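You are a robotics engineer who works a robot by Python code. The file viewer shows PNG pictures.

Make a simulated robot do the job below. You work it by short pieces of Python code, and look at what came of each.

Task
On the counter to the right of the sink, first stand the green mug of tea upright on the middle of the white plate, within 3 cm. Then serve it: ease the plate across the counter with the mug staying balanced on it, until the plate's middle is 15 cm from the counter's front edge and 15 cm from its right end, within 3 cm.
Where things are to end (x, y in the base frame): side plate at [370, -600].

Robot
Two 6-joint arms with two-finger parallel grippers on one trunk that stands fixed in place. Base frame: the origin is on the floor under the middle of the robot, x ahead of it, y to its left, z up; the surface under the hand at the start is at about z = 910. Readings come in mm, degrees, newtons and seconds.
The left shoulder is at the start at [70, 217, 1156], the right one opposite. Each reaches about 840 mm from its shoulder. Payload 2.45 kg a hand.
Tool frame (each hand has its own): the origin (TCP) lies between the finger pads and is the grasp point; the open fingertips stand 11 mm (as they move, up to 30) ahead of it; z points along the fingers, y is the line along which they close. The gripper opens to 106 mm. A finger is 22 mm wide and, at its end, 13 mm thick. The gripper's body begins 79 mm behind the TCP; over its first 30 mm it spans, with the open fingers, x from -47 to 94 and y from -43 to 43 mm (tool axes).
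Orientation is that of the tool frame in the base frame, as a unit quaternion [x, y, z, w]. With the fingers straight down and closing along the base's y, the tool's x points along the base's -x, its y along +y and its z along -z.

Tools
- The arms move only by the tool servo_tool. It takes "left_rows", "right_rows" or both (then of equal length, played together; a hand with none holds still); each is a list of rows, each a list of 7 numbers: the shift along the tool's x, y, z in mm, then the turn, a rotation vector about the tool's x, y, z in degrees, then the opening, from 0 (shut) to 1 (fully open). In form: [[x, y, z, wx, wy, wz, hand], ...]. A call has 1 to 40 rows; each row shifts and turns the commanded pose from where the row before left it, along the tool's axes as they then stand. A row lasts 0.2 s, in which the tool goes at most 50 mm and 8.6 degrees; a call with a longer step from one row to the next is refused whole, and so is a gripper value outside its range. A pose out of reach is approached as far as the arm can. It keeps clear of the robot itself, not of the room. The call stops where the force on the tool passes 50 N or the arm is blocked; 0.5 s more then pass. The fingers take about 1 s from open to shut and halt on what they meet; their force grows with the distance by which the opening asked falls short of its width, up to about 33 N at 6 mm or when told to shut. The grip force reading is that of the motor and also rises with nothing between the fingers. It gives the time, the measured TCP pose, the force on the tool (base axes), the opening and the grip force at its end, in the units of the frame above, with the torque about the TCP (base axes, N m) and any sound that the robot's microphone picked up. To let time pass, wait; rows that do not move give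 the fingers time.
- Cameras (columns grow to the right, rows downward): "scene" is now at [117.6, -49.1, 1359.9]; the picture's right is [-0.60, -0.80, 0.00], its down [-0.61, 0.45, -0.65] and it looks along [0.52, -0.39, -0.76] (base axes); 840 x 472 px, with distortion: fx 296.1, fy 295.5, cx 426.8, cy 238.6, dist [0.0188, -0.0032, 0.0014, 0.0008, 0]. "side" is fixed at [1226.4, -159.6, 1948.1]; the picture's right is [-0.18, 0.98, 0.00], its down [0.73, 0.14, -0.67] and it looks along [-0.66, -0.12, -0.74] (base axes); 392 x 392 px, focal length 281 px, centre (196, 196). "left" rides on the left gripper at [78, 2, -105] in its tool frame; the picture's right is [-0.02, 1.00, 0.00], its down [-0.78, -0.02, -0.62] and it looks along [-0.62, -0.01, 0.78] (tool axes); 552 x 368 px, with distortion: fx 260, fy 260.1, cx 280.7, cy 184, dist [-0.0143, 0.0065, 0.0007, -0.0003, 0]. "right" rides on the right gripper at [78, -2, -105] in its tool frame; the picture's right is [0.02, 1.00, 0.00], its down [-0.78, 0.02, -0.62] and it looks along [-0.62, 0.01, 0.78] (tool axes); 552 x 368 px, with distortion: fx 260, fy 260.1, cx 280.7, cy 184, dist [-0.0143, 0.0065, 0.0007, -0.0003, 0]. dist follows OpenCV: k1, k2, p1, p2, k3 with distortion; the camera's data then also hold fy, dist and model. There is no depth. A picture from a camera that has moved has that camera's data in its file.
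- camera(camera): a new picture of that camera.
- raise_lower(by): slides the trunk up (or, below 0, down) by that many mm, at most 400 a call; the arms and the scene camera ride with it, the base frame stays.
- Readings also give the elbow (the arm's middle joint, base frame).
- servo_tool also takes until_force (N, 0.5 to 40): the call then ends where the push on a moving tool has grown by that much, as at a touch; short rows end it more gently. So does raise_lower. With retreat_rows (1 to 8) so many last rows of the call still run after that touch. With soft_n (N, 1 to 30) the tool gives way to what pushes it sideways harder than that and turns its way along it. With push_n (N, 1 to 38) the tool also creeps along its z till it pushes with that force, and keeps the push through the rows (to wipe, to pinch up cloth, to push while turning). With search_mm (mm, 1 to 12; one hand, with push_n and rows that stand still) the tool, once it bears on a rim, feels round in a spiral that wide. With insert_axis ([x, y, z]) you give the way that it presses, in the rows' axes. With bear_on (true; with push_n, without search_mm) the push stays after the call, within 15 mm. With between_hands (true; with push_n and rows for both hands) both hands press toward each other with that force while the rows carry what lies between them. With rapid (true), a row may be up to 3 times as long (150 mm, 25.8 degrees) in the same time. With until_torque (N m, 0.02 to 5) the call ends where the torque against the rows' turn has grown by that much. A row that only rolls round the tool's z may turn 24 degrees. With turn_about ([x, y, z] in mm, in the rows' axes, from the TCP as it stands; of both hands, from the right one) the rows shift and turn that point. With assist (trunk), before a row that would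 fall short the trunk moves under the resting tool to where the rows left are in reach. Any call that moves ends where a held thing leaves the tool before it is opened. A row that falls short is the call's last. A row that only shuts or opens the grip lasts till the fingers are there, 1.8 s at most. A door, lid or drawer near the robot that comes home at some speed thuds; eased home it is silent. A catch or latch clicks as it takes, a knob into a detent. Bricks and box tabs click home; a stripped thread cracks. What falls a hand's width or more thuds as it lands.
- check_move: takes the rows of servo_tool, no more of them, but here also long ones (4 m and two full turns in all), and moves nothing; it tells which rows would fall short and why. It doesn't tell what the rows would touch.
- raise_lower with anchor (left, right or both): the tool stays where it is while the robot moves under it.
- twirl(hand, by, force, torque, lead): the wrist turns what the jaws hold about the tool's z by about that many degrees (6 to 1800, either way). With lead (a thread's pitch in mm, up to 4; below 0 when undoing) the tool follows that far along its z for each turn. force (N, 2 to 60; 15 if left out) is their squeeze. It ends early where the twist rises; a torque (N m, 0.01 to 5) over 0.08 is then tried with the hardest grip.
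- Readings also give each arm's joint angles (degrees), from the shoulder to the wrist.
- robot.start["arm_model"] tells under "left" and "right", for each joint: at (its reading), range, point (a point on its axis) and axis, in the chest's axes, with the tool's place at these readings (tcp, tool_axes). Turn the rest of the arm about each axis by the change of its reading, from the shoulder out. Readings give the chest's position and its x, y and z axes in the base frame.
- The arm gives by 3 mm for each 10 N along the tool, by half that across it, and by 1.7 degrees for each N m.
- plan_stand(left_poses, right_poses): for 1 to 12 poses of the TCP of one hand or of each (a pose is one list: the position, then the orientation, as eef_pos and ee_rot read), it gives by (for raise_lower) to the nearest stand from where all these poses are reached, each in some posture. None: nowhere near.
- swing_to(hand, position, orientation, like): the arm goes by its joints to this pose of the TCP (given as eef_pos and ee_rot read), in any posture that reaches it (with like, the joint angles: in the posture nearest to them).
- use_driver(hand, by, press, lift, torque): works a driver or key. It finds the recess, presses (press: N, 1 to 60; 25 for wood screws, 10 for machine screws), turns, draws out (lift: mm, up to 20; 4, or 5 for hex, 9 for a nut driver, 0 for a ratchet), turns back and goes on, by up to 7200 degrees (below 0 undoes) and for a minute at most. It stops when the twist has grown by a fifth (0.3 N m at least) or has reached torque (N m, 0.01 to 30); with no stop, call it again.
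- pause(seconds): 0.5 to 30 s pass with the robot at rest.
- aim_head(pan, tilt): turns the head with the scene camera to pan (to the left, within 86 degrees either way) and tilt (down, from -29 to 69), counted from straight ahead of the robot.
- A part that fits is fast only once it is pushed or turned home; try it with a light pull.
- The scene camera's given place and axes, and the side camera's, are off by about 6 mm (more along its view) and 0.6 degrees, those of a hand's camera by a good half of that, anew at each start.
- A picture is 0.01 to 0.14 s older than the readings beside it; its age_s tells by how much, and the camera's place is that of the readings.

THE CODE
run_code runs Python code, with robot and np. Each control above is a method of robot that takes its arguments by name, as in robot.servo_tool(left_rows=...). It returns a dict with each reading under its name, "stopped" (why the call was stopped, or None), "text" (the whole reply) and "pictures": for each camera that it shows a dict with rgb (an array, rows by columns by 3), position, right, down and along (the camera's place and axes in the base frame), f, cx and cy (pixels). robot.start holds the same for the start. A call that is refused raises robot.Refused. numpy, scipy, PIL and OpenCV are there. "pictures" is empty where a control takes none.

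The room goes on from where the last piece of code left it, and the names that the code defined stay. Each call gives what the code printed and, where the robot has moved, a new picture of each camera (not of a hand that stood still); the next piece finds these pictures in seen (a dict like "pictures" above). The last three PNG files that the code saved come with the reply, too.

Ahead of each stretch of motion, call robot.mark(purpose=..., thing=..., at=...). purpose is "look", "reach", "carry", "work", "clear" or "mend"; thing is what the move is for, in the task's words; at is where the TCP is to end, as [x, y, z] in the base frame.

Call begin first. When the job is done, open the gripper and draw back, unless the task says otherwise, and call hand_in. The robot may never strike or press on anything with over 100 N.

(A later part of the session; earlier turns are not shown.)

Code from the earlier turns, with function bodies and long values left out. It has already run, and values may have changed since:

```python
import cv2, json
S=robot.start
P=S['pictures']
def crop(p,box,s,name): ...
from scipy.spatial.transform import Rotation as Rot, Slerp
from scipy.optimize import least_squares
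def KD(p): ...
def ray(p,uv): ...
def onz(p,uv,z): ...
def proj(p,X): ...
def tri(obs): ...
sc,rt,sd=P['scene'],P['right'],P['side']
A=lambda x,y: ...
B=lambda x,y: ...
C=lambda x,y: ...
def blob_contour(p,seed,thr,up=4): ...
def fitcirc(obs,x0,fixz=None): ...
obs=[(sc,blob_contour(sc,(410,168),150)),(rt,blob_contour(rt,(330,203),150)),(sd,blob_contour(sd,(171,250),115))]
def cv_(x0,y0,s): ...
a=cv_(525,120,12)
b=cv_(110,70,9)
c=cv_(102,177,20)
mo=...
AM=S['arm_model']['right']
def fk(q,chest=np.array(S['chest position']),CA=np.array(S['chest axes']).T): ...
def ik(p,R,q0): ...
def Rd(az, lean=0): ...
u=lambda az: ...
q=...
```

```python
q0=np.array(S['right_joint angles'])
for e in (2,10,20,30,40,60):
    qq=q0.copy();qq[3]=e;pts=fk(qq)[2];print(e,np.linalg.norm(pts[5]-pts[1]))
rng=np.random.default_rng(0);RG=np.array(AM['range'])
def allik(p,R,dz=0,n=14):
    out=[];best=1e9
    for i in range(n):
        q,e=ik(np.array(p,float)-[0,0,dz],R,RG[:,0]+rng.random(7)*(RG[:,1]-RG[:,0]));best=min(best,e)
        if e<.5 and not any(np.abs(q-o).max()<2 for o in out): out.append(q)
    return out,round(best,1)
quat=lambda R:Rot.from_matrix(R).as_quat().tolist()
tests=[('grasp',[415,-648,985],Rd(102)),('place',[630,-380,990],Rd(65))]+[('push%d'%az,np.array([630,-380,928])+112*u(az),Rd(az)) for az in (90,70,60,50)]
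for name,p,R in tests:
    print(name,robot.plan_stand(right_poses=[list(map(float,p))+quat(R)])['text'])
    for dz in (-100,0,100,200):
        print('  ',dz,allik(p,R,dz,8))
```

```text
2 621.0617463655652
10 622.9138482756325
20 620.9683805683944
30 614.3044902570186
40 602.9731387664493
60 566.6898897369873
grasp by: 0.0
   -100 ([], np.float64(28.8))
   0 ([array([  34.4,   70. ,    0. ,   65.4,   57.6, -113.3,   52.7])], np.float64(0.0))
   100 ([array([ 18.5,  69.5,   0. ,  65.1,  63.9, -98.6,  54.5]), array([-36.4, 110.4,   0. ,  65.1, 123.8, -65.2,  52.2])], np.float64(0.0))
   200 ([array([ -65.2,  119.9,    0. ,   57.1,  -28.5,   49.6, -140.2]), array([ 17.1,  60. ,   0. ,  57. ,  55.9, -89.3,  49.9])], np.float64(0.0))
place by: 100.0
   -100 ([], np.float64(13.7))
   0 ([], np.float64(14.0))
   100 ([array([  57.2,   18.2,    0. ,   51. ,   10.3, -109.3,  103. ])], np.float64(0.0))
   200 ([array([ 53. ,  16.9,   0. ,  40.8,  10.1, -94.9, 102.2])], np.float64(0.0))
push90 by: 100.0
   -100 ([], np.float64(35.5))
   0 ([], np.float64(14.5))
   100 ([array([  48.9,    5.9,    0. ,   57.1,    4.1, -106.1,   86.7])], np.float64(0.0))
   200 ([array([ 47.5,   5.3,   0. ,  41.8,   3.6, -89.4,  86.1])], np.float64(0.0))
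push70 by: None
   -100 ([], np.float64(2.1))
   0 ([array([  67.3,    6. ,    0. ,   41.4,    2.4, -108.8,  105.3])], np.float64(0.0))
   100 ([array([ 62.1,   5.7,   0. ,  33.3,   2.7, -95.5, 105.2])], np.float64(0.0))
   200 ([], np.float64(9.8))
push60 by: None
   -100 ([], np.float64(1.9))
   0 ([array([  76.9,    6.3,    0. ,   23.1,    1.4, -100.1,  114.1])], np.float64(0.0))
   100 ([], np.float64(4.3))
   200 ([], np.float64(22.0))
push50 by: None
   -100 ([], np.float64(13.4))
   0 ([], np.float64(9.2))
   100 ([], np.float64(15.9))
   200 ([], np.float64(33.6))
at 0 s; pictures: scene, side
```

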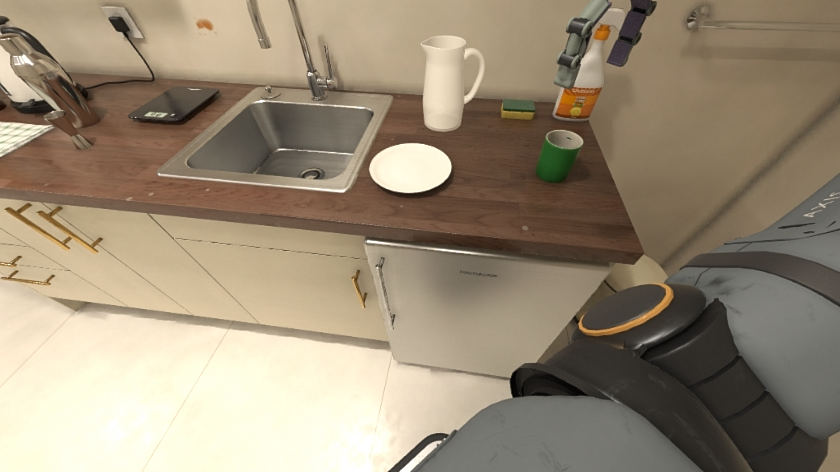

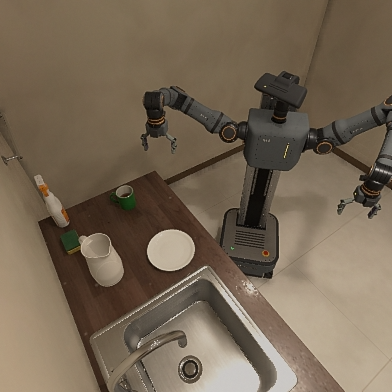

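```python
lp=P['left'];RL=Rot.from_quat(S['left_ee_rot']).as_matrix();pL=np.array(S['left_eef_pos'])
def intool(p,uv,R,t,x=11):
    d=ray(p,uv)@R;o=R.T@(p['position']-t);return o+d*((x-o[0])/d[:,0])[:,None]
print(intool(lp,cv_(360,130,5)([(148,85),(272,240),(302,292),(470,525),(540,590),(300,850),(422,250),(685,555),(820,620)]),RL,pL))
print(intool(lp,cv_(360,130,5)([(102,252),(195,415),(225,465),(355,708)]),RL,pL,-11))
print('spout',tri([(sc,(265,46)),(sd,(184,341))]))
def pushpath(C0,C1,dev,n=20):
    ch=C1-C0;L=np.linalg.norm(ch);az=np.degrees(np.arctan2(ch[1],ch[0]))%360
    Rr=L/2/np.sin(np.radians(dev));O=C0+Rr*u(az+dev-90)
    return [(O+Rr*u(az+dev-2*dev*s+90),az+dev-2*dev*s) for s in np.linspace(0,1,n+1)]
C0=np.array([630,-380,925.]);C1=np.array([369,-598,925.])
for dz in (80,100,120,140):
    print('dz',dz);q=np.array([18,70,0,65,64,-98,54.])
    L=[('above',[415,-648,1050],Rd(102)),('grasp',[415,-648,980],Rd(102)),('mid',[520,-515,1030],Rd(92)),('over',[630,-380,1020],Rd(82)),('place',[630,-380,985],Rd(82)),('back',np.array([630,-380,1000])+115*u(82),Rd(82))]
    for i,(c_,h) in enumerate(pushpath(C0,C1,28,6)):
        ph=h-180+12*(1-i/6);L.append(('p%d %.0f'%(i,ph),c_+100*u(ph),Rd(ph)))
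    for name,p,R in L:
        q,e=ik(np.array(p,float)-[0,0,dz],R,q);print('  ',name,np.array(p),q,round(e,1),fk(q)[2][3]+[0,0,dz])
for name,p,R in L: print(name,robot.plan_stand(right_poses=[list(map(float,p))+quat(R)])['text'])
print(robot.plan_stand(right_poses=[list(map(float,p))+quat(R) for name,p,R in L[:12]])['text'])
```

```text
[[ 11.   55.2   7.6]
 [ 11.   57.2 -17.8]
 [ 11.   56.9 -24.6]
 [ 11.   57.8 -48.4]
 [ 11.   59.4 -53.6]
 [ 11.   37.9 -69.8]
 [ 11.   68.9 -19.5]
 [ 11.   69.9 -51.1]
 [ 11.   74.8 -56.1]]
[[-11.   55.9   9.3]
 [-11.   57.1 -16.1]
 [-11.   57.6 -22.5]
 [-11.   58.2 -47.5]]
spout (array([1017.6, -229.7, 1112.2]), [array([ 1.1, -0.3]), array([0.9, 0.4])])
dz 80
   above [ 415 -648 1050] [  30.9   70.7    0.    65.8   59.9 -110.7   53.5] 0.0 [ 146.2 -497.8 1167.1]
   grasp [ 415 -648  980] [  19.8   70.4    0.    65.6   64.2 -100.3   54.7] 0.0 [ 132.1 -497.2 1152.1]
   mid [ 520 -515 1030] [  39.8   47.8    0.    75.4   41.9 -115.    76.2] 17.1 [ 221.1 -437.3 1101.4]
   over [ 630 -380 1020] [  61.7   18.4    0.    52.1    9.5 -114.8   85.7] 0.0 [ 333.1 -310.5 1128.2]
   place [ 630 -380  985] [  58.4   18.3    0.    51.6   10.1 -111.1   86. ] 0.0 [ 326.6 -310.1 1113.2]
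   back [ 646.  -266.1 1000. ] [  59.5    5.6    0.    54.6    3.1 -114.3   94.5] 0.0 [ 340.7 -245.7 1111.4]
   p0 80 [ 647.6 -281.6  925. ] [  55.     7.     0.    49.2    4.2 -104.3   95.4] 0.0 [ 329.2 -253.2 1090.7]
   p1 69 [ 640.  -339.5  925. ] [  55.    13.3    0.    48.1    7.8 -103.7  102.4] 0.0 [ 324.5 -285.2 1094. ]
   p2 57 [ 622.8 -396.1  925. ] [  53.4   19.8    0.    49.2   12.  -103.9  109.6] 0.0 [ 312.7 -317.4 1092.6]
   p3 46 [ 596.3 -449.8  925. ] [  50.    26.7    0.    52.2   17.4 -104.7  117.6] 0.0 [ 293.  -350.6 1087.7]
   p4 35 [ 560.9 -498.8  925. ] [  44.6   34.4    0.    56.8   24.7 -105.4  126.7] 0.0 [ 263.8 -385.1 1082. ]
   p5 23 [ 517.4 -541.8  925. ] [  36.7   43.5    0.    62.6   34.9 -105.2  137.6] 0.0 [ 223.1 -421.7 1080.6]
   p6 12 [ 466.9 -577.4  925. ] [  24.8   55.1    0.    69.2   49.6 -102.   150.8] 0.0 [ 168.7 -460.9 1093.9]
dz 100
   above [ 415 -648 1050] [  26.9   71.3    0.    66.1   62.2 -107.3   54.3] 0.0 [ 139.9 -498.7 1184.3]
   grasp [ 415 -648  980] [ 18.2  69.2   0.   64.9  63.8 -98.   54.4] 0.0 [ 131.5 -495.1 1164.9]
   mid [ 520 -515 1030] [  40.    45.7    0.    73.1   38.8 -115.    74.7] 9.4 [ 226.5 -429.9 1115.8]
   over [ 630 -380 1020] [  59.8   18.3    0.    52.     9.9 -112.7   85.9] 0.0 [ 329.3 -310.4 1139.3]
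   place [ 630 -380  985] [  56.8   18.2    0.    50.8   10.4 -108.7   86. ] 0.0 [ 323.3 -309.5 1126.1]
   back [ 646.  -266.1 1000. ] [  57.8    5.6    0.    54.1    3.2 -112.    94.5] 0.0 [ 336.8 -245.6 1123.3]
   p0 80 [ 647.6 -281.6  925. ] [  54.1    6.9    0.    47.1    4.1 -101.5   95.3] 0.0 [ 327.1 -252.6 1106.8]
   p1 69 [ 640.  -339.5  925. ] [  54.1   13.1    0.    46.     7.8 -100.8  102.3] 0.0 [ 322.6 -284.2 1110.2]
   p2 57 [ 622.8 -396.1  925. ] [  52.5   19.5    0.    47.1   11.9 -101.   109.4] 0.0 [ 311.  -316.  1108.7]
   p3 46 [ 596.3 -449.8  925. ] [  49.    26.3    0.    50.3   17.3 -101.8  117.3] 0.0 [ 291.2 -348.6 1103.4]
   p4 35 [ 560.9 -498.8  925. ] [  43.5   33.9    0.    55.1   24.5 -102.7  126.4] 0.0 [ 262.1 -382.6 1097.2]
   p5 23 [ 517.4 -541.8  925. ] [  35.6   42.7    0.    61.    34.4 -102.6  137.1] 0.0 [ 221.8 -418.5 1095.2]
   p6 12 [ 466.9 -577.4  925. ] [ 23.8  53.8   0.   67.7  48.5 -99.7 150. ] 0.0 [ 168.4 -456.9 1107. ]
dz 120
   above [ 415 -648 1050] [  23.5   71.3    0.    66.1   63.7 -104.2   54.7] 0.0 [ 135.5 -498.8 1200.4]
   grasp [ 415 -648  980] [ 17.1  67.7   0.   63.8  62.7 -96.   53.8] 0.0 [ 132.  -492.1 1176.7]
   mid [ 520 -515 1030] [  40.1   43.8    0.    70.8   35.9 -115.    73.5] 1.0 [ 231.3 -422.7 1130.7]
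   over [ 630 -380 1020] [  58.    18.3    0.    51.4   10.2 -110.5   86. ] 0.0 [ 325.7 -310.  1151.4]
   place [ 630 -380  985] [  55.5   18.     0.    49.6   10.5 -106.2   86. ] 0.0 [ 320.4 -308.7 1140. ]
   back [ 646.  -266.1 1000. ] [  56.3    5.5    0.    53.3    3.3 -109.7   94.5] 0.0 [ 333.2 -245.4 1136.2]
   p0 80 [ 647.6 -281.6  925. ] [ 53.6   6.8   0.   44.6   4.1 -98.3  95.2] 0.0 [ 325.7 -252.  1124.3]
   p1 69 [ 640.  -339.5  925. ] [ 53.6  12.9   0.   43.4   7.7 -97.7 102.1] 0.0 [ 321.6 -283.  1127.9]
   p2 57 [ 622.8 -396.1  925. ] [ 52.   19.1   0.   44.6  11.8 -97.9 109.2] 0.0 [ 310.  -314.3 1126. ]
   p3 46 [ 596.3 -449.8  925. ] [ 48.4  25.8   0.   47.9  17.  -98.9 117. ] 0.0 [ 290.3 -346.3 1120.2]
   p4 35 [ 560.9 -498.8  925. ] [ 42.8  33.2   0.   52.9  24.1 -99.9 125.9] 0.0 [ 261.3 -379.7 1113.3]
   p5 23 [ 517.4 -541.8  925. ] [  34.7   41.7    0.    59.    33.7 -100.   136.5] 0.0 [ 221.3 -414.8 1110.3]
   p6 12 [ 466.9 -577.4  925. ] [ 23.1  52.3   0.   65.9  47.2 -97.4 149.1] 0.0 [ 169.1 -452.2 1120.2]
dz 140
   above [ 415 -648 1050] [  20.9   70.8    0.    65.8   64.2 -101.5   54.7] 0.0 [ 132.8 -497.9 1215.3]
   grasp [ 415 -648  980] [ 16.6  65.9   0.   62.5  61.3 -94.2  53. ] 0.0 [ 133.5 -488.4 1187.8]
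   mid [ 520 -515 1030] [  38.3   43.3    0.    70.1   35.7 -112.8   73.3] 0.0 [ 227.8 -420.7 1144.2]
   over [ 630 -380 1020] [  56.5   18.1    0.    50.5   10.4 -108.1   86. ] 0.0 [ 322.5 -309.3 1164.5]
   place [ 630 -380  985] [  54.4   17.8    0.    48.    10.5 -103.5   85.9] 0.0 [ 318.  -307.6 1155. ]
   back [ 646.  -266.1 1000. ] [  55.     5.5    0.    52.     3.3 -107.1   94.5] 0.0 [ 329.9 -245.1 1150.2]
   p0 80 [ 647.6 -281.6  925. ] [ 53.4   6.7   0.   41.4   4.  -95.   95.1] 0.0 [ 325.3 -251.3 1143.5]
   p1 69 [ 640.  -339.5  925. ] [ 53.5  12.6   0.   40.1   7.5 -94.3 101.8] 0.0 [ 321.5 -281.7 1147.2]
   p2 57 [ 622.8 -396.1  925. ] [ 51.8  18.7   0.   41.4  11.5 -94.6 108.8] 0.0 [ 310.2 -312.3 1145. ]
   p3 46 [ 596.3 -449.8  925. ] [ 48.1  25.2   0.   45.   16.6 -95.7 116.5] 0.0 [ 290.4 -343.7 1138.2]
   p4 35 [ 560.9 -498.8  925. ] [ 42.3  32.4   0.   50.3  23.5 -96.9 125.3] 0.0 [ 261.4 -376.3 1130.3]
   p5 23 [ 517.4 -541.8  925. ] [ 34.2  40.6   0.   56.7  32.9 -97.2 135.7] 0.0 [ 221.9 -410.6 1125.9]
   p6 12 [ 466.9 -577.4  925. ] [ 22.8  50.7   0.   63.8  45.7 -95.2 148.1] 0.0 [ 170.6 -447.  1133.6]
above by: 100.0
grasp by: 0.0
mid by: 100.0
over by: 100.0
place by: 100.0
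back by: 100.0
p0 80 by: 0.0
p1 69 by: 0.0
p2 57 by: 0.0
p3 46 by: 0.0
p4 35 by: 0.0
p5 23 by: 0.0
p6 12 by: 0.0
by: None
at 0 s; pictures: scene, side
```

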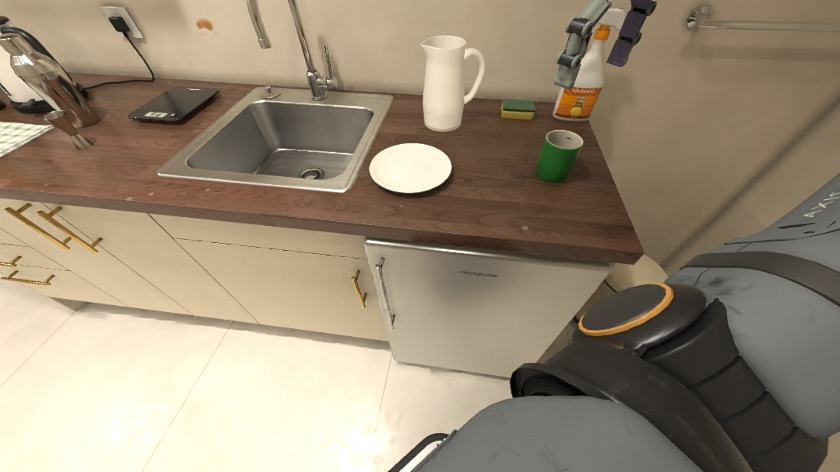

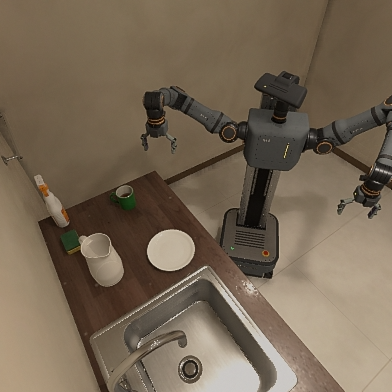

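```python
ps=lambda LL:robot.plan_stand(right_poses=[list(map(float,p))+quat(R) for name,p,R in LL])['text']
for l in L: print(l[0],ps([L[4],l]))
print(ps(L[:6]));print(ps(L[6:]))
for az in (90,85,80,75,70):
    for r in (100,115):
        l=('x',np.array([630,-380,925])+r*u(az),Rd(az));print(az,r,l[1],ps([l]),ps([l,L[4]]))
```

```text
above by: 100.0
grasp by: 100.0
mid by: 100.0
over by: 100.0
place by: 100.0
back by: 100.0
p0 80 by: None
p1 69 by: None
p2 57 by: None
p3 46 by: 100.0
p4 35 by: 100.0
p5 23 by: 100.0
p6 12 by: 100.0
by: 100.0
by: 0.0
90 100 [ 630. -280.  925.] by: 100.0 by: 100.0
90 115 [ 630. -265.  925.] by: 100.0 by: 100.0
85 100 [ 638.7 -280.4  925. ] by: 100.0 by: 100.0
85 115 [ 640.  -265.4  925. ] by: 100.0 by: 100.0
80 100 [ 647.4 -281.5  925. ] by: 0.0 by: None
80 115 [ 650.  -266.7  925. ] by: 0.0 by: None
75 100 [ 655.9 -283.4  925. ] by: 0.0 by: None
75 115 [ 659.8 -268.9  925. ] by: None by: None
70 100 [ 664.2 -286.   925. ] by: None by: None
70 115 [ 669.3 -271.9  925. ] by: None by: None
at 0 s; pictures: scene, side
```

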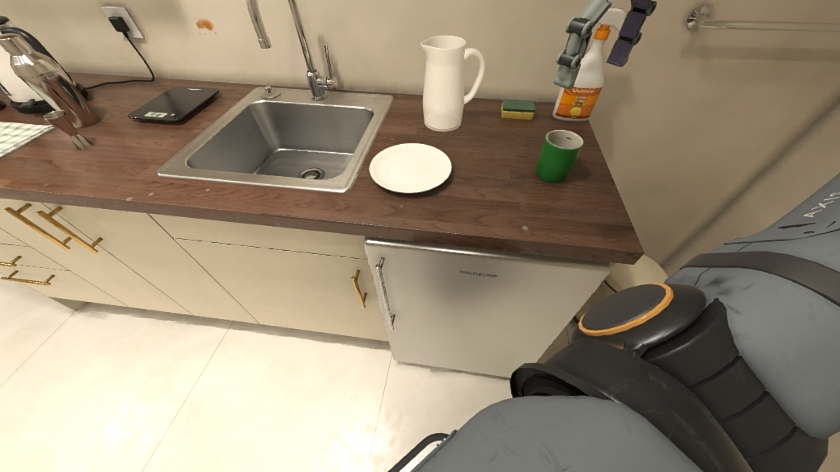

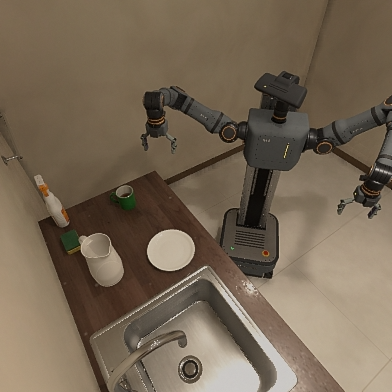

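```python
DZ=120
qa,e=ik(np.array(S['right_eef_pos'])-[0,0,DZ],Rd(180),q0);print(qa,e)
pre=np.array([414,-646,1075.])
qb,e=ik(pre-[0,0,DZ],Rd(102),[23,71,0,66,63,-104,54]);print(qb,e)
for qs in (qa,q0):
    for s in np.linspace(0,1,9):
        p,R,pts=fk(qs+(qb-qs)*s);print(p+[0,0,DZ],R[:,2]*100,pts[3]+[0,0,DZ])
    print()
```

```text
[  20.3   99.1    0.   100.8  103.3 -115.    11.4] 38.59001540784795
[  26.5   72.     0.    66.9   63.2 -107.6   54.9] 2.3901275504264415e-13
[ 360.4 -482.9 1222.3] [-11.6  -1.4 -99.3] [  81.8 -510.7 1330.4]
[ 375.4 -506.7 1213.7] [ -6.5  -0.5 -99.8] [  87.3 -513.  1314.3]
[ 387.9 -530.6 1202.5] [  -2.4    0.  -100. ] [  93.3 -514.2 1298.2]
[ 398.  -554.1 1188.4] [   0.7    0.3 -100. ] [  99.8 -514.4 1282.3]
[ 405.7 -576.7 1171.4] [   2.7    0.3 -100. ] [ 106.7 -513.6 1266.6]
[ 411.  -597.6 1151.4] [  3.6   0.2 -99.9] [ 114.  -511.7 1251.2]
[ 414.1 -616.5 1128.5] [  3.4   0.  -99.9] [ 121.6 -508.8 1236.1]
[ 415.1 -632.8 1102.9] [   2.2   -0.  -100. ] [ 129.6 -504.9 1221.4]
[ 414. -646. 1075.] [  -0.    0. -100.] [ 137.8 -499.9 1207.1]

[ 329.9 -486.7 1333.3] [   0.1   -0.1 -100. ] [  39.3 -483.9 1407.1]
[ 347.2 -516.1 1315.8] [  4.5   0.1 -99.9] [  50.7 -495.3 1383.5]
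[ 362.8 -544.4 1293.9] [  7.8   0.2 -99.7] [  62.6 -504.1 1359. ]
[ 376.7 -570.6 1267.4] [  9.7   0.1 -99.5] [  74.9 -510.3 1333.8]
[ 388.5 -594.1 1236.4] [ 10.4  -0.  -99.5] [  87.4 -513.7 1308.3]
[ 398.3 -614.  1201.1] [  9.7  -0.1 -99.5] [ 100.1 -514.4 1282.6]
[ 405.9 -629.7 1162. ] [  7.7  -0.2 -99.7] [ 112.8 -512.3 1257.1]
[ 411.1 -640.6 1119.7] [  4.4  -0.1 -99.9] [ 125.4 -507.5 1231.8]
[ 414. -646. 1075.] [  -0.    0. -100.] [ 137.8 -499.9 1207.1]
at 0 s; pictures: none, as the robot has not moved
```

```python
robot.mark(purpose="reach",thing="green mug of tea",at=[414,-646,980])
r=robot.raise_lower(by=DZ);print(r['text'])
r=robot.swing_to(hand="right",position=pre.tolist(),orientation=quat(Rd(102)),like=qb.tolist());print(r['text'])
```

```text
clock: 2.1
left_eef_pos: [402.0, 336.3, 1177.4]
left_ee_rot: [-0.001, 1.0, 0.001, -0.001]
left_contact_force: [-0.2, -0.3, 0.7]
left_ft_torque: [-0.03, -0.03, -0.01]
left_gripper_width: 106.0
left_finger_force: 0.1
left_joint angles: [-0.8, 135.7, 0.0, 117.9, 131.8, -69.6, 20.4]
left_elbow: [101.6, 424.7, 1489.6]
right_eef_pos: [332.6, -486.4, 1331.2]
right_ee_rot: [0.001, 1.0, 0.001, 0.0]
right_contact_force: [0.1, 0.5, 0.4]
right_ft_torque: [-0.01, 0.0, -0.02]
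right_gripper_width: 106.0
right_finger_force: 0.1
right_joint angles: [25.8, 116.4, 0.0, 94.6, 118.3, -113.7, 4.5]
right_elbow: [38.1, -483.4, 1404.7]
trunk travel left (down, up): [-749.0, 191.0]
chest position: [1.8, -1.2, 1277.1]
chest axes: [[1.0, 0.0, -0.002], [0.0, 1.0, 0.0006], [0.002, -0.0006, 1.0]]
head pan, tilt: [-36.6, 49.4]
clock: 4.1
left_eef_pos: [401.4, 336.6, 1177.4]
left_ee_rot: [-0.001, 1.0, 0.002, -0.001]
left_contact_force: [0.0, -0.3, 0.1]
left_ft_torque: [0.02, -0.02, 0.03]
left_gripper_width: 106.0
left_finger_force: 0.1
left_joint angles: [-0.6, 135.6, 0.0, 118.1, 131.7, -69.7, 20.6]
left_elbow: [100.7, 425.9, 1491.3]
right_eef_pos: [415.8, -646.2, 1073.3]
right_ee_rot: [0.629, 0.778, 0.0, -0.002]
right_contact_force: [-0.2, -1.0, 0.2]
right_ft_torque: [0.02, 0.01, -0.01]
right_gripper_width: 106.0
right_finger_force: 0.0
right_joint angles: [26.3, 72.3, 0.0, 66.9, 63.6, -107.5, 54.9]
right_elbow: [137.9, -498.8, 1208.4]
trunk travel left (down, up): [-749.0, 191.0]
chest position: [1.5, -1.6, 1277.5]
chest axes: [[1.0, 0.0001, -0.0018], [-0.0001, 1.0, 0.0008], [0.0018, -0.0008, 1.0]]
head pan, tilt: [-36.6, 49.4]
at 4 s; pictures: scene, right, left, side
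```

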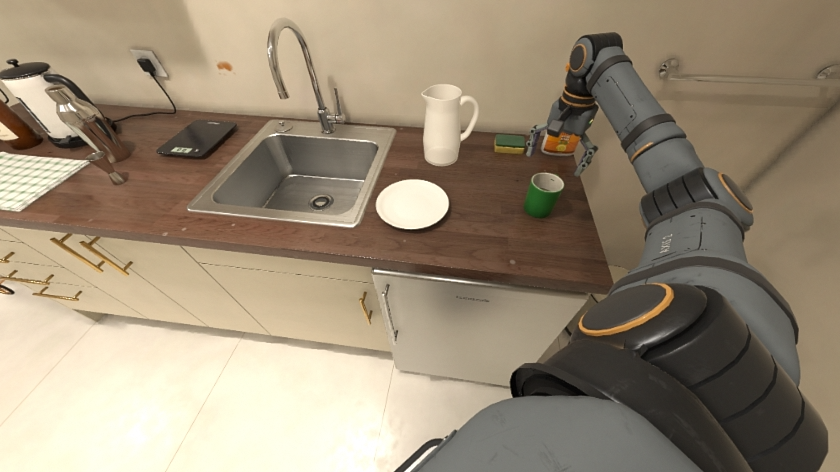

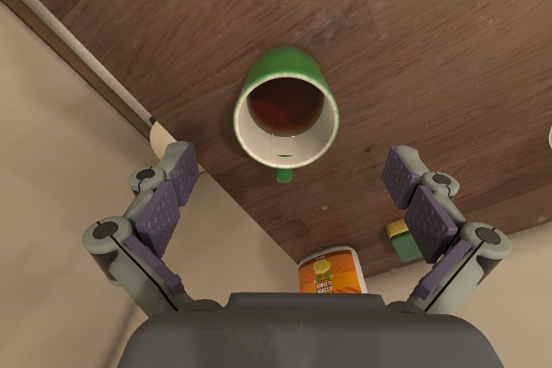

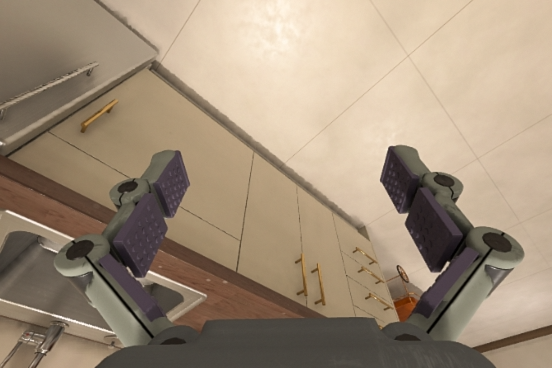

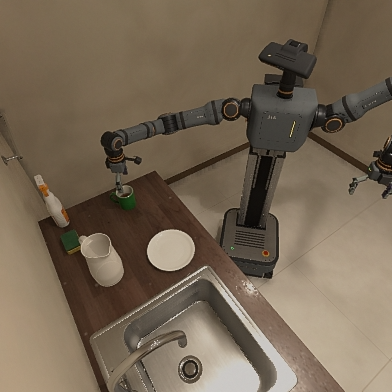

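```python
P1=dict(seen);r1=P1['right']
crop(r1,(220,35,355,195),6,'a.png')
im=r1['rgb'];up=4
g=cv2.resize(im[...,0],None,fx=up,fy=up,interpolation=cv2.INTER_CUBIC)
gg=cv2.resize(im[...,1],None,fx=up,fy=up,interpolation=cv2.INTER_CUBIC)
m=((gg>125)).astype(np.uint8);n,l=cv2.connectedComponents(m);k=l[145*up,285*up]
cc=max(cv2.findContours((l==k).astype(np.uint8),cv2.RETR_EXTERNAL,cv2.CHAIN_APPROX_NONE)[0],key=len).reshape(-1,2);cc=(cc+.5)/up-.5
for z in (995,1000,1005):print(z,fitcirc([(r1,cc)],[415,-648,1000,40],z))
print(fitcirc([(r1,cc),mo[1]],[415,-648,1000,40]))
print(fitcirc([(r1,cc),mo[0]],[415,-648,1000,40]))
print('spot4',tri([(rt,B(324,458)),(r1,(324.5,208))]),tri([(rt,B(324,458)),(r1,(324.5,208)),(sd,C(346,329))]))
R1=Rot.from_quat(r['right_ee_rot']).as_matrix();p1=np.array(r['right_eef_pos'])
print(intool(r1,[(192,143),(392,147),(145.5,174),(441,179)],R1,p1))
def rows_from(p,R,poses):
    rows=[];p=np.array(p,float)
    for pp,RR,h in poses:
        pp=np.array(pp,float)
        rows.append([*map(float,R.T@(pp-p)),*map(float,np.degrees(Rot.from_matrix(R.T@RR).as_rotvec())),float(h)]);p,R=pp,RR
    return rows
LL=[([415,-648,980],Rd(102),1),([415,-648,1025],Rd(102),1),([545,-535,1030],Rd(92),1),([630,-380,1020],Rd(80),1),([630,-380,985],Rd(80),1),(np.array([630,-380,1000])+118*u(78),Rd(78),1),(np.array([630,-380,925])+118*u(78),Rd(78),1)]
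for i,(c_,h) in enumerate(pushpath(C0,C1,26,8)):
    ph=h-180+12*(1-i/8);LL.append((c_+103*u(ph),Rd(ph),1))
print(robot.check_move(right_rows=rows_from(p1,R1,LL))['text'])
```

```text
995 (array([ 421.3, -656.5, 1002.4,   39.4]), np.float64(0.14358043577943425))
1000 (array([ 420.7, -654.2, 1000. ,   38.3]), np.float64(0.13965316846746115))
1005 (array([ 420. , -651.9, 1000. ,   37.2]), np.float64(0.13572591070889162))
(array([ 423.4, -663.4,  979.2,   42.7]), np.float64(3.2644572918440833))
(array([ 420.8, -655.4,  997.8,   39. ]), np.float64(1.6156509886518118))
spot4 (array([ 521.7, -816.4,  893.1]), [array([-1.5,  1.2]), array([-0.5, -2.2])]) (array([ 516.1, -807.8,  903.4]), [array([-0.9,  1.6]), array([-1.3, -2.2]), array([-0.1, -0. ])])
[[ 11.  -45.2   9.7]
 [ 11.   55.    9.5]
 [ 11.  -57.6 -16.7]
 [ 11.   67.2 -16.7]]
every row is in reach
at 4 s; pictures: scene, side, a.png
```

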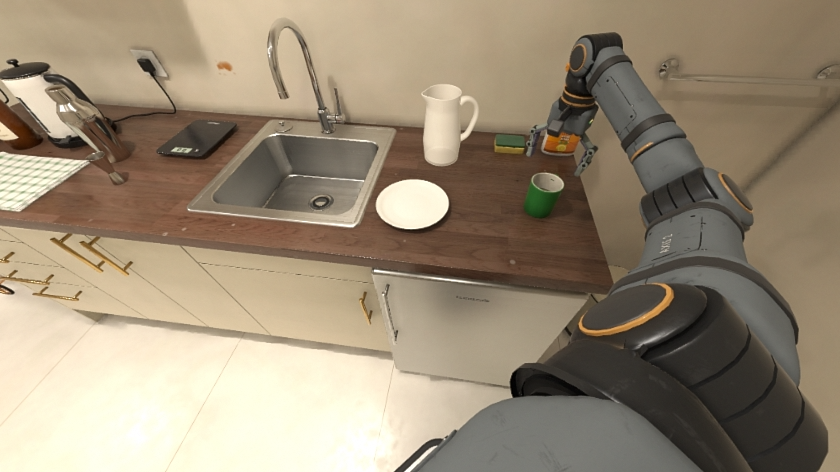

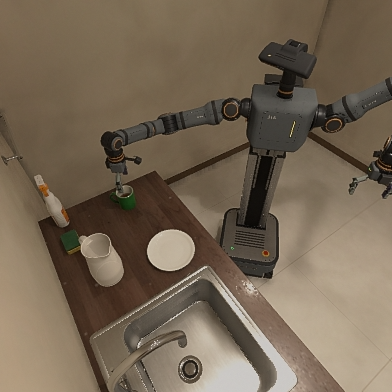

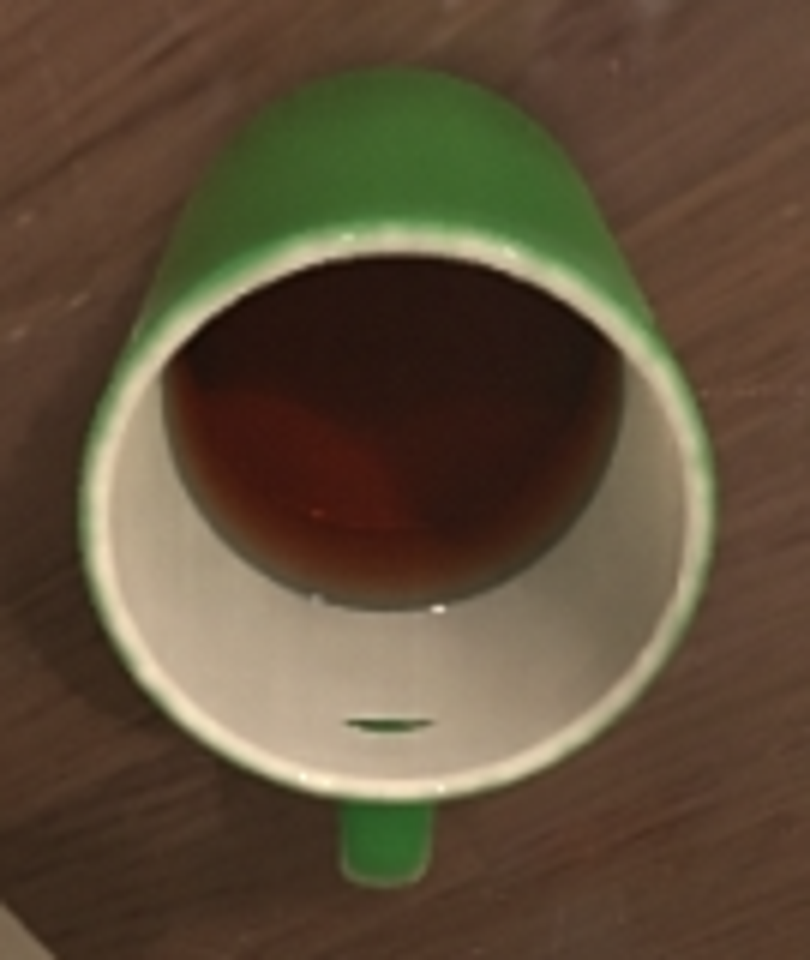

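```python
def adj(p,d):
    M=np.stack([p['right'],p['down'],p['along']],1);M2=M@Rot.from_rotvec(np.radians(d[3:])).as_matrix()
    o=dict(p);o.update(position=p['position']+M@d[:3],right=M2[:,0],down=M2[:,1],along=M2[:,2]);return o
s1=P1['scene']
CI={'s':0,'r':1,'d':2}
pts_obs=[[('s',sc,A(741,911)),('r',rt,B(900,148)),('d',sd,C(751,239))],
[('s',sc,A(246,824)),('r',rt,B(1136,509)),('d',sd,C(879,439))],
[('s',sc,A(210,557)),('r',rt,B(907,741)),('d',sd,C(650,670))],
[('r',rt,B(324,458)),('d',sd,C(346,329)),('r',r1,(324.5,208))],
[('s',sc,A(1214,1010)),('d',sd,C(675,103))]]
circ_obs=[[('s',sc,obs[0][1][::40]),('r',rt,obs[1][1][::40]),('d',sd,obs[2][1][::40]),('s',s1,blob_contour(s1,(412,203),150)[::40])],
[('s',sc,mo[0][1]),('r',rt,mo[1][1]),('d',sd,mo[2][1]),('r',r1,cc[::50])]]
def cres(p,cpts,x):
    X=onz(p,cpts,x[2]);v=X[:,:2]-x[:2];Y=X.copy();n=np.linalg.norm(v,axis=1);Y[:,:2]=x[:2]+v/n[:,None]*x[3]
    return (n-x[3])*p['f']/np.linalg.norm(X-p['position'],axis=1)
def bres(x):
    d=x[:18].reshape(3,6);zc=x[18];XY=x[19:29].reshape(5,2);CC=x[29:37].reshape(2,4)
    out=[(d/np.array([[4,4,7,.45,.45,.45],[2.5,2.5,4,.3,.3,.3],[4,4,7,.45,.45,.45]])).ravel()]
    for xy,ob in zip(XY,pts_obs):
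        for k,p,uv in ob: out.append((proj(adj(p,d[CI[k]]),[*xy,zc])[0]-uv)/.5)
    for cx,ob in zip(CC,circ_obs):
        for k,p,cp in ob: out.append(cres(adj(p,d[CI[k]]),cp,cx)/.8)
    f=intool(adj(r1,d[1]),[(192,143),(392,147),(145.5,174),(441,179)],R1,p1)
    out.append(np.array([f[0,1]+f[1,1],f[2,1]+f[3,1],f[0,2]-f[1,2],f[2,2]-f[3,2]])/1.0)
    return np.concatenate(out)
x0=np.r_[np.zeros(18),903,333,-461,543,-292,787,-425,515,-808,155,-593,630,-380,922,100,415,-650,1000,39]
ba=least_squares(bres,x0);x=ba.x;CAL=x[:18].reshape(3,6)
np.set_printoptions(precision=2)
sig=np.sqrt(np.diag(np.linalg.inv(ba.jac.T@ba.jac)))
print(CAL,x[18],x[19:29].reshape(5,2),x[29:].reshape(2,4),ba.cost,sig[18],sig[29:],sep='\n')
```

```text
[[ 0.16 -1.11  4.27 -0.15  0.16  0.4 ]
 [-4.5  -1.03 -2.55 -0.1  -0.18 -0.07]
 [-0.1   0.44 -1.21  0.03 -0.19 -0.11]]
899.8523129947382
[[ 331.94 -465.36]
 [ 543.11 -296.2 ]
 [ 787.63 -429.79]
 [ 515.37 -815.66]
 [ 152.57 -597.09]]
[[ 630.59 -383.54  920.05  100.2 ]
 [ 416.05 -656.58  994.65   39.85]]
9.455792827376312
3.2607601988489816
[1.57 1.24 3.22 0.46 0.45 0.87 3.06 0.32]
at 4 s; pictures: none, as the robot has not moved
```

```python
np.set_printoptions(precision=1)
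def show(r):
    print({k:v for k,v in r.items() if k.startswith('right') or k in('stopped','clock','chest position')})
    for ln in r['text'].splitlines():
        if not ln.startswith(('left','right','chest','head','trunk','clock')): print(ln)
def cur(r): return np.array(r['right_eef_pos']),Rot.from_quat(r['right_ee_rot']).as_matrix()
ease=lambda n:[(1-np.cos(np.pi*(i+1)/n))/2 for i in range(n)]
def seg(p0,R0,p1_,R1_,n,h):
    sl=Slerp([0,1],Rot.from_matrix([R0,R1_]));p0=np.array(p0,float);p1_=np.array(p1_,float)
    return [(p0+(p1_-p0)*s,sl(min(s,1)).as_matrix(),h) for s in ease(n)]
G=np.array([416,-656.5,976.])
poses=seg(p1,R1,G,Rd(102),8,1)+[(G,Rd(102),1),(G,Rd(102),.6),(G,Rd(102),.6)]
robot.mark(purpose="reach",thing="green mug of tea",at=G.tolist())
r=robot.servo_tool(right_rows=rows_from(p1,R1,poses));show(r)
```

```text
{'stopped': None, 'clock': 8.0, 'right_eef_pos': [415.2, -657.2, 977.0], 'right_ee_rot': [0.631, 0.776, -0.001, -0.001], 'right_contact_force': [0.2, -0.2, -2.6], 'right_mean force': [0.27, -0.57, 0.29], 'right_ft_torque': [-0.02, 0.02, 0.0], 'right_gripper_width': 76.0, 'right_finger_force': 33.3, 'right_joint angles': [18.7, 67.0, 0.0, 61.5, 61.3, -96.0, 52.0], 'right_elbow': [136.0, -492.0, 1175.5], "right joints allow a turn about the tool's z of": [120.0, -220.0], 'chest position': [3.3, -1.6, 1275.8]}
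at 8 s; pictures: scene, right, side
```

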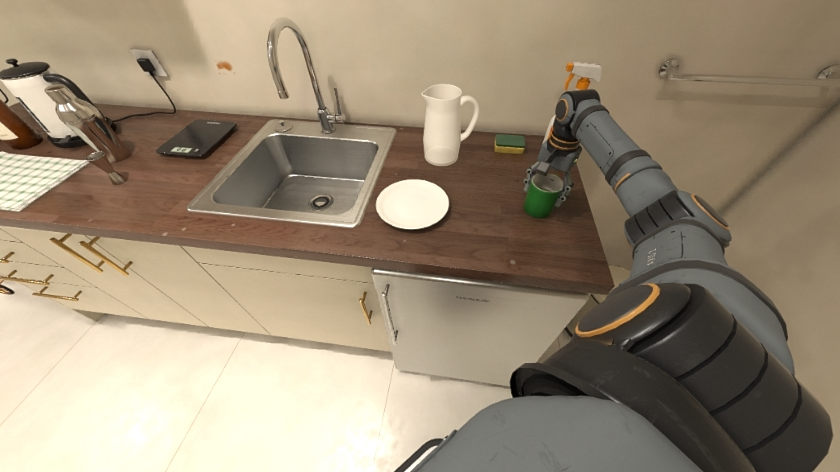

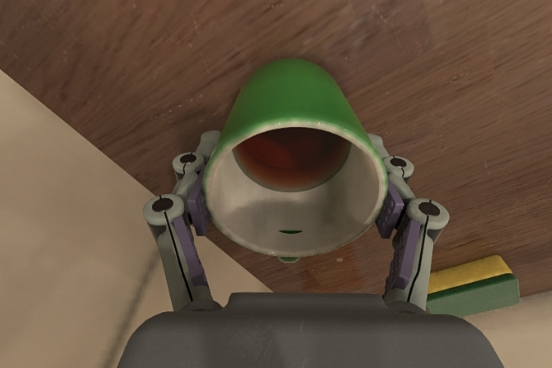

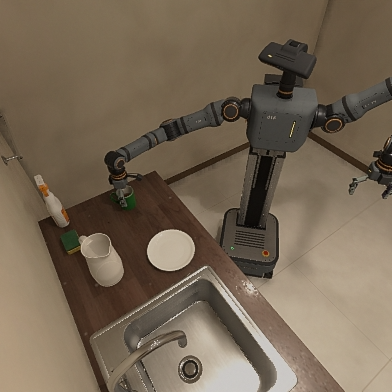

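```python
from scipy.interpolate import CubicSpline, PchipInterpolator
P2=dict(seen);pg,Rg=cur(r)
r2=adj(P2['right'],CAL[1])
rim=np.array([(203,190),(212,160),(240,131),(297,119),(350,133),(378,160),(388,190),(372,226),(335,250),(292,257),(250,249),(216,222)],float)
print([fitcirc([(r2,rim)],[416,-656,995,40],z) for z in (993,995,998)])
PL=np.array([630.5,-383.5,1003.]);AZP=80
sm=lambda s:(lambda t:t*t*(3-2*t))(np.clip(s,0,1))
N=30;poses=[]
ctrl=np.array([570,-558.])
for i in range(1,N+1):
    s=sm((i-4)/(N-5));xy=(1-s)**2*pg[:2]+2*s*(1-s)*ctrl+s*s*PL[:2]
    z=pg[2]+(1024-pg[2])*sm(i/7)+(PL[2]-1024)*sm((i-23)/7)
    poses.append((np.r_[xy,z],Rd(102+(AZP-102)*s),.6))
rows=rows_from(pg,Rg,poses)
t=robot.check_move(right_rows=rows)['text'];print(t)
if 'every row' in t:
    robot.mark(purpose="carry",thing="green mug of tea",at=[630.5,-383.5,984])
    r=robot.servo_tool(right_rows=rows);show(r)
```

```text
[(array([ 418.3, -660.2,  995. ,   41.9]), np.float64(0.5835422605617818)), (array([ 417.7, -658.5,  995.1,   41. ]), np.float64(0.5703411446930966)), (array([ 416.9, -655.8,  995. ,   39.6]), np.float64(0.5505411390155671))]
every row is in reach
{'stopped': None, 'clock': 15.2, 'right_eef_pos': [628.6, -382.7, 1003.4], 'right_ee_rot': [0.763, 0.647, 0.0, 0.002], 'right_contact_force': [0.1, -0.2, -5.1], 'right_ft_torque': [0.0, 0.01, 0.03], 'right_gripper_width': 76.0, 'right_finger_force': 32.7, 'right_joint angles': [55.4, 18.8, 0.0, 53.5, 11.1, -109.6, 87.7], 'right_elbow': [318.6, -312.7, 1140.1], "right joints allow a turn about the tool's z of": [80.0, -260.0], 'chest position': [4.6, -0.4, 1275.6]}
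at 15 s; pictures: scene, right, side
```

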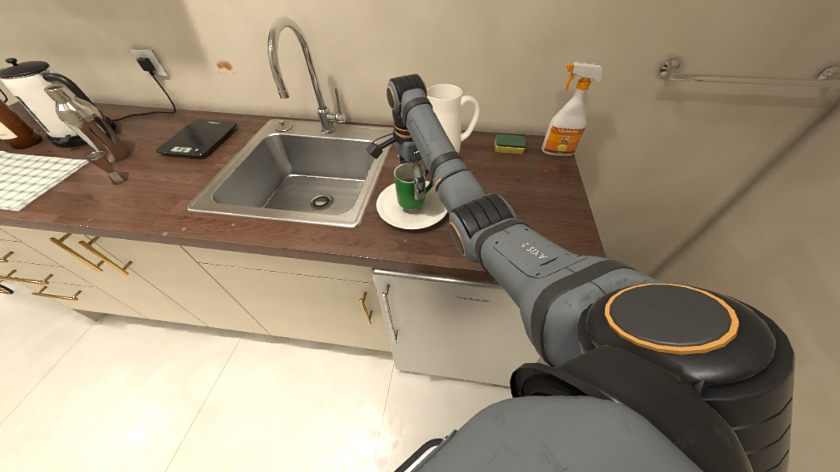

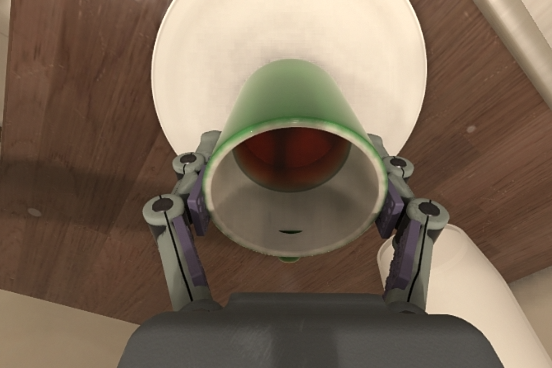

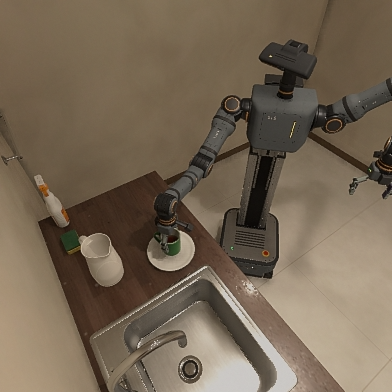

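```python
P3=dict(seen);p3,R3=cur(r);r3=adj(P3['right'],CAL[1])
e=np.array([(160,3),(154,35),(151,70),(153,100),(160,128),(171,152),(410,3),(421,30),(427,65),(426,100),(420,130),(410,153)],float)
for z in (918,920,923):print(fitcirc([(r3,e)],[630,-383,920,100],z))
cp=fitcirc([(r3,e)],[630,-383,920,100],920)[0]
assert np.linalg.norm(cp[:2]-PL[:2])<6
T=np.array([(cp[0]+PL[0])/2-1,(cp[1]+PL[1])/2+.5,976.])
poses=[(np.r_[p3[:2]+(T[:2]-p3[:2])*min(1,(i+1)/3),z],Rd(AZP),.6) for i,z in enumerate([1000,996,992,989,987,985,983.5,982,980.5,979,977.5,976])]
robot.mark(purpose="carry",thing="green mug of tea",at=[float(T[0]),float(T[1]),982])
r=robot.servo_tool(right_rows=rows_from(p3,R3,poses),until_force=4);show(r)
```

```text
(array([ 629.6, -393.4,  920. ,  105.7]), np.float64(2.3616098954136104))
(array([ 629.7, -392.4,  920. ,  104.6]), np.float64(2.3370436159397445))
(array([ 629.8, -391. ,  919.1,  103. ]), np.float64(2.3001377884263836))
Traceback (most recent call last):
  File "code15", line 6, in <module>
    assert np.linalg.norm(cp[:2]-PL[:2])<6
           ^^^^^^^^^^^^^^^^^^^^^^^^^^^^^^^
AssertionError
at 15 s; pictures: none, as the robot has not moved
```

```python
g=cv2.cvtColor(P3['right']['rgb'],cv2.COLOR_RGB2GRAY).astype(float)
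e=[]
for y in range(2,150,6):
    row=g[y];xs=np.where(row[135:445]>160)[0]+135
    e+= [(xs[0]-.5,y),(xs[-1]+.5,y)]
e=np.array(e);print(e.T)
for z in (915,918,920,923):print(fitcirc([(r3,e)],[630,-383,920,100],z))
crop(P3['right'],(120,0,460,280),3,'a.png')
crop(P3['scene'],(360,130,470,240),8,'b.png')
print(onz(r3,[(471,129)],900),onz(r3,[(471,129)],903))
```

```text
[[170.5 409.5 167.5 412.5 164.5 415.5 161.5 417.5 159.5 419.5 157.5 421.5
  155.5 423.5 154.5 424.5 152.5 425.5 151.5 425.5 151.5 426.5 151.5 426.5
  150.5 426.5 150.5 425.5 151.5 425.5 151.5 424.5 152.5 423.5 154.5 421.5
  155.5 420.5 157.5 417.5 159.5 415.5 161.5 412.5 164.5 409.5 167.5 406.5
  171.5 402.5]
 [  2.    2.    8.    8.   14.   14.   20.   20.   26.   26.   32.   32.
   38.   38.   44.   44.   50.   50.   56.   56.   62.   62.   68.   68.
   74.   74.   80.   80.   86.   86.   92.   92.   98.   98.  104.  104.
  110.  110.  116.  116.  122.  122.  128.  128.  134.  134.  140.  140.
  146.  146. ]]
(array([ 629. , -388.6,  919.4,  104.1]), np.float64(0.2512205663946424))
(array([ 629.1, -387.3,  921. ,  102.5]), np.float64(0.2473627895053988))
(array([ 629.2, -386.4,  923.4,  101.4]), np.float64(0.24479100267975717))
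(array([ 629.3, -385.1,  922.3,   99.8]), np.float64(0.24093339929649987))
[[ 788.3 -432.6  900. ]] [[ 786.1 -430.7  903. ]]
at 15 s; pictures: a.png, b.png
```

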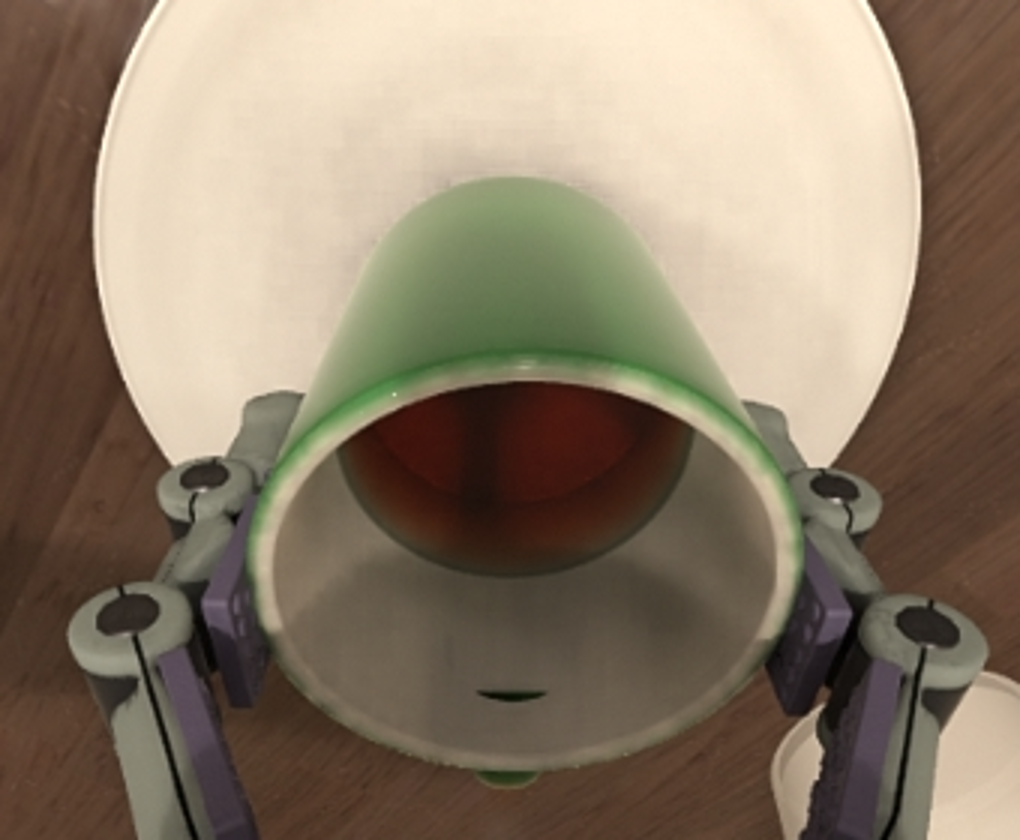

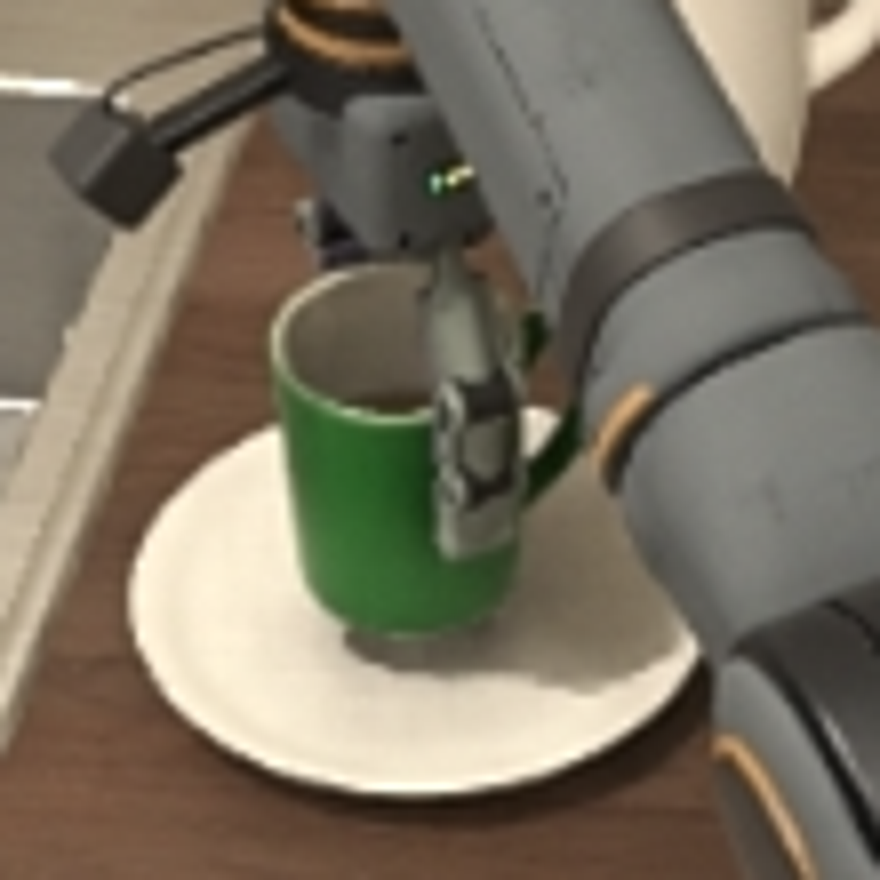

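```python
T=np.array([629,-383.5,976.])
poses=[(np.r_[p3[:2]+(T[:2]-p3[:2])*min(1,(i+1)/3),z],Rd(AZP),.6) for i,z in enumerate([1000,996,992,989,987,985,983.5,982,980.5,979,977.5,976])]
robot.mark(purpose="carry",thing="green mug of tea",at=[float(T[0]),float(T[1]),982])
r=robot.servo_tool(right_rows=rows_from(p3,R3,poses),until_force=4);show(r)
```

```text
{'stopped': "stopped in row 12 (right hand): the force on the tool changed by as much as was asked; the commanded pose now lies on the row's line, as far along as the tool got", 'clock': 18.0, 'right_eef_pos': [629.5, -382.7, 982.0], 'right_ee_rot': [0.769, 0.639, 0.001, 0.0], 'right_contact_force': [-0.1, 0.7, -2.5], 'right_ft_torque': [0.04, 0.08, 0.01], 'right_gripper_width': 76.0, 'right_finger_force': 33.1, 'right_joint angles': [54.4, 18.7, 0.0, 51.3, 11.6, -106.6, 88.5], 'right_elbow': [316.1, -309.7, 1133.0], "right joints allow a turn about the tool's z of": [80.0, -260.0], 'chest position': [4.2, -0.1, 1275.6]}
stopped in row 12 (right hand): the force on the tool changed by as much as was asked; the commanded pose now lies on the row's line, as far along as the tool got
at 18 s; pictures: scene, right, side
```

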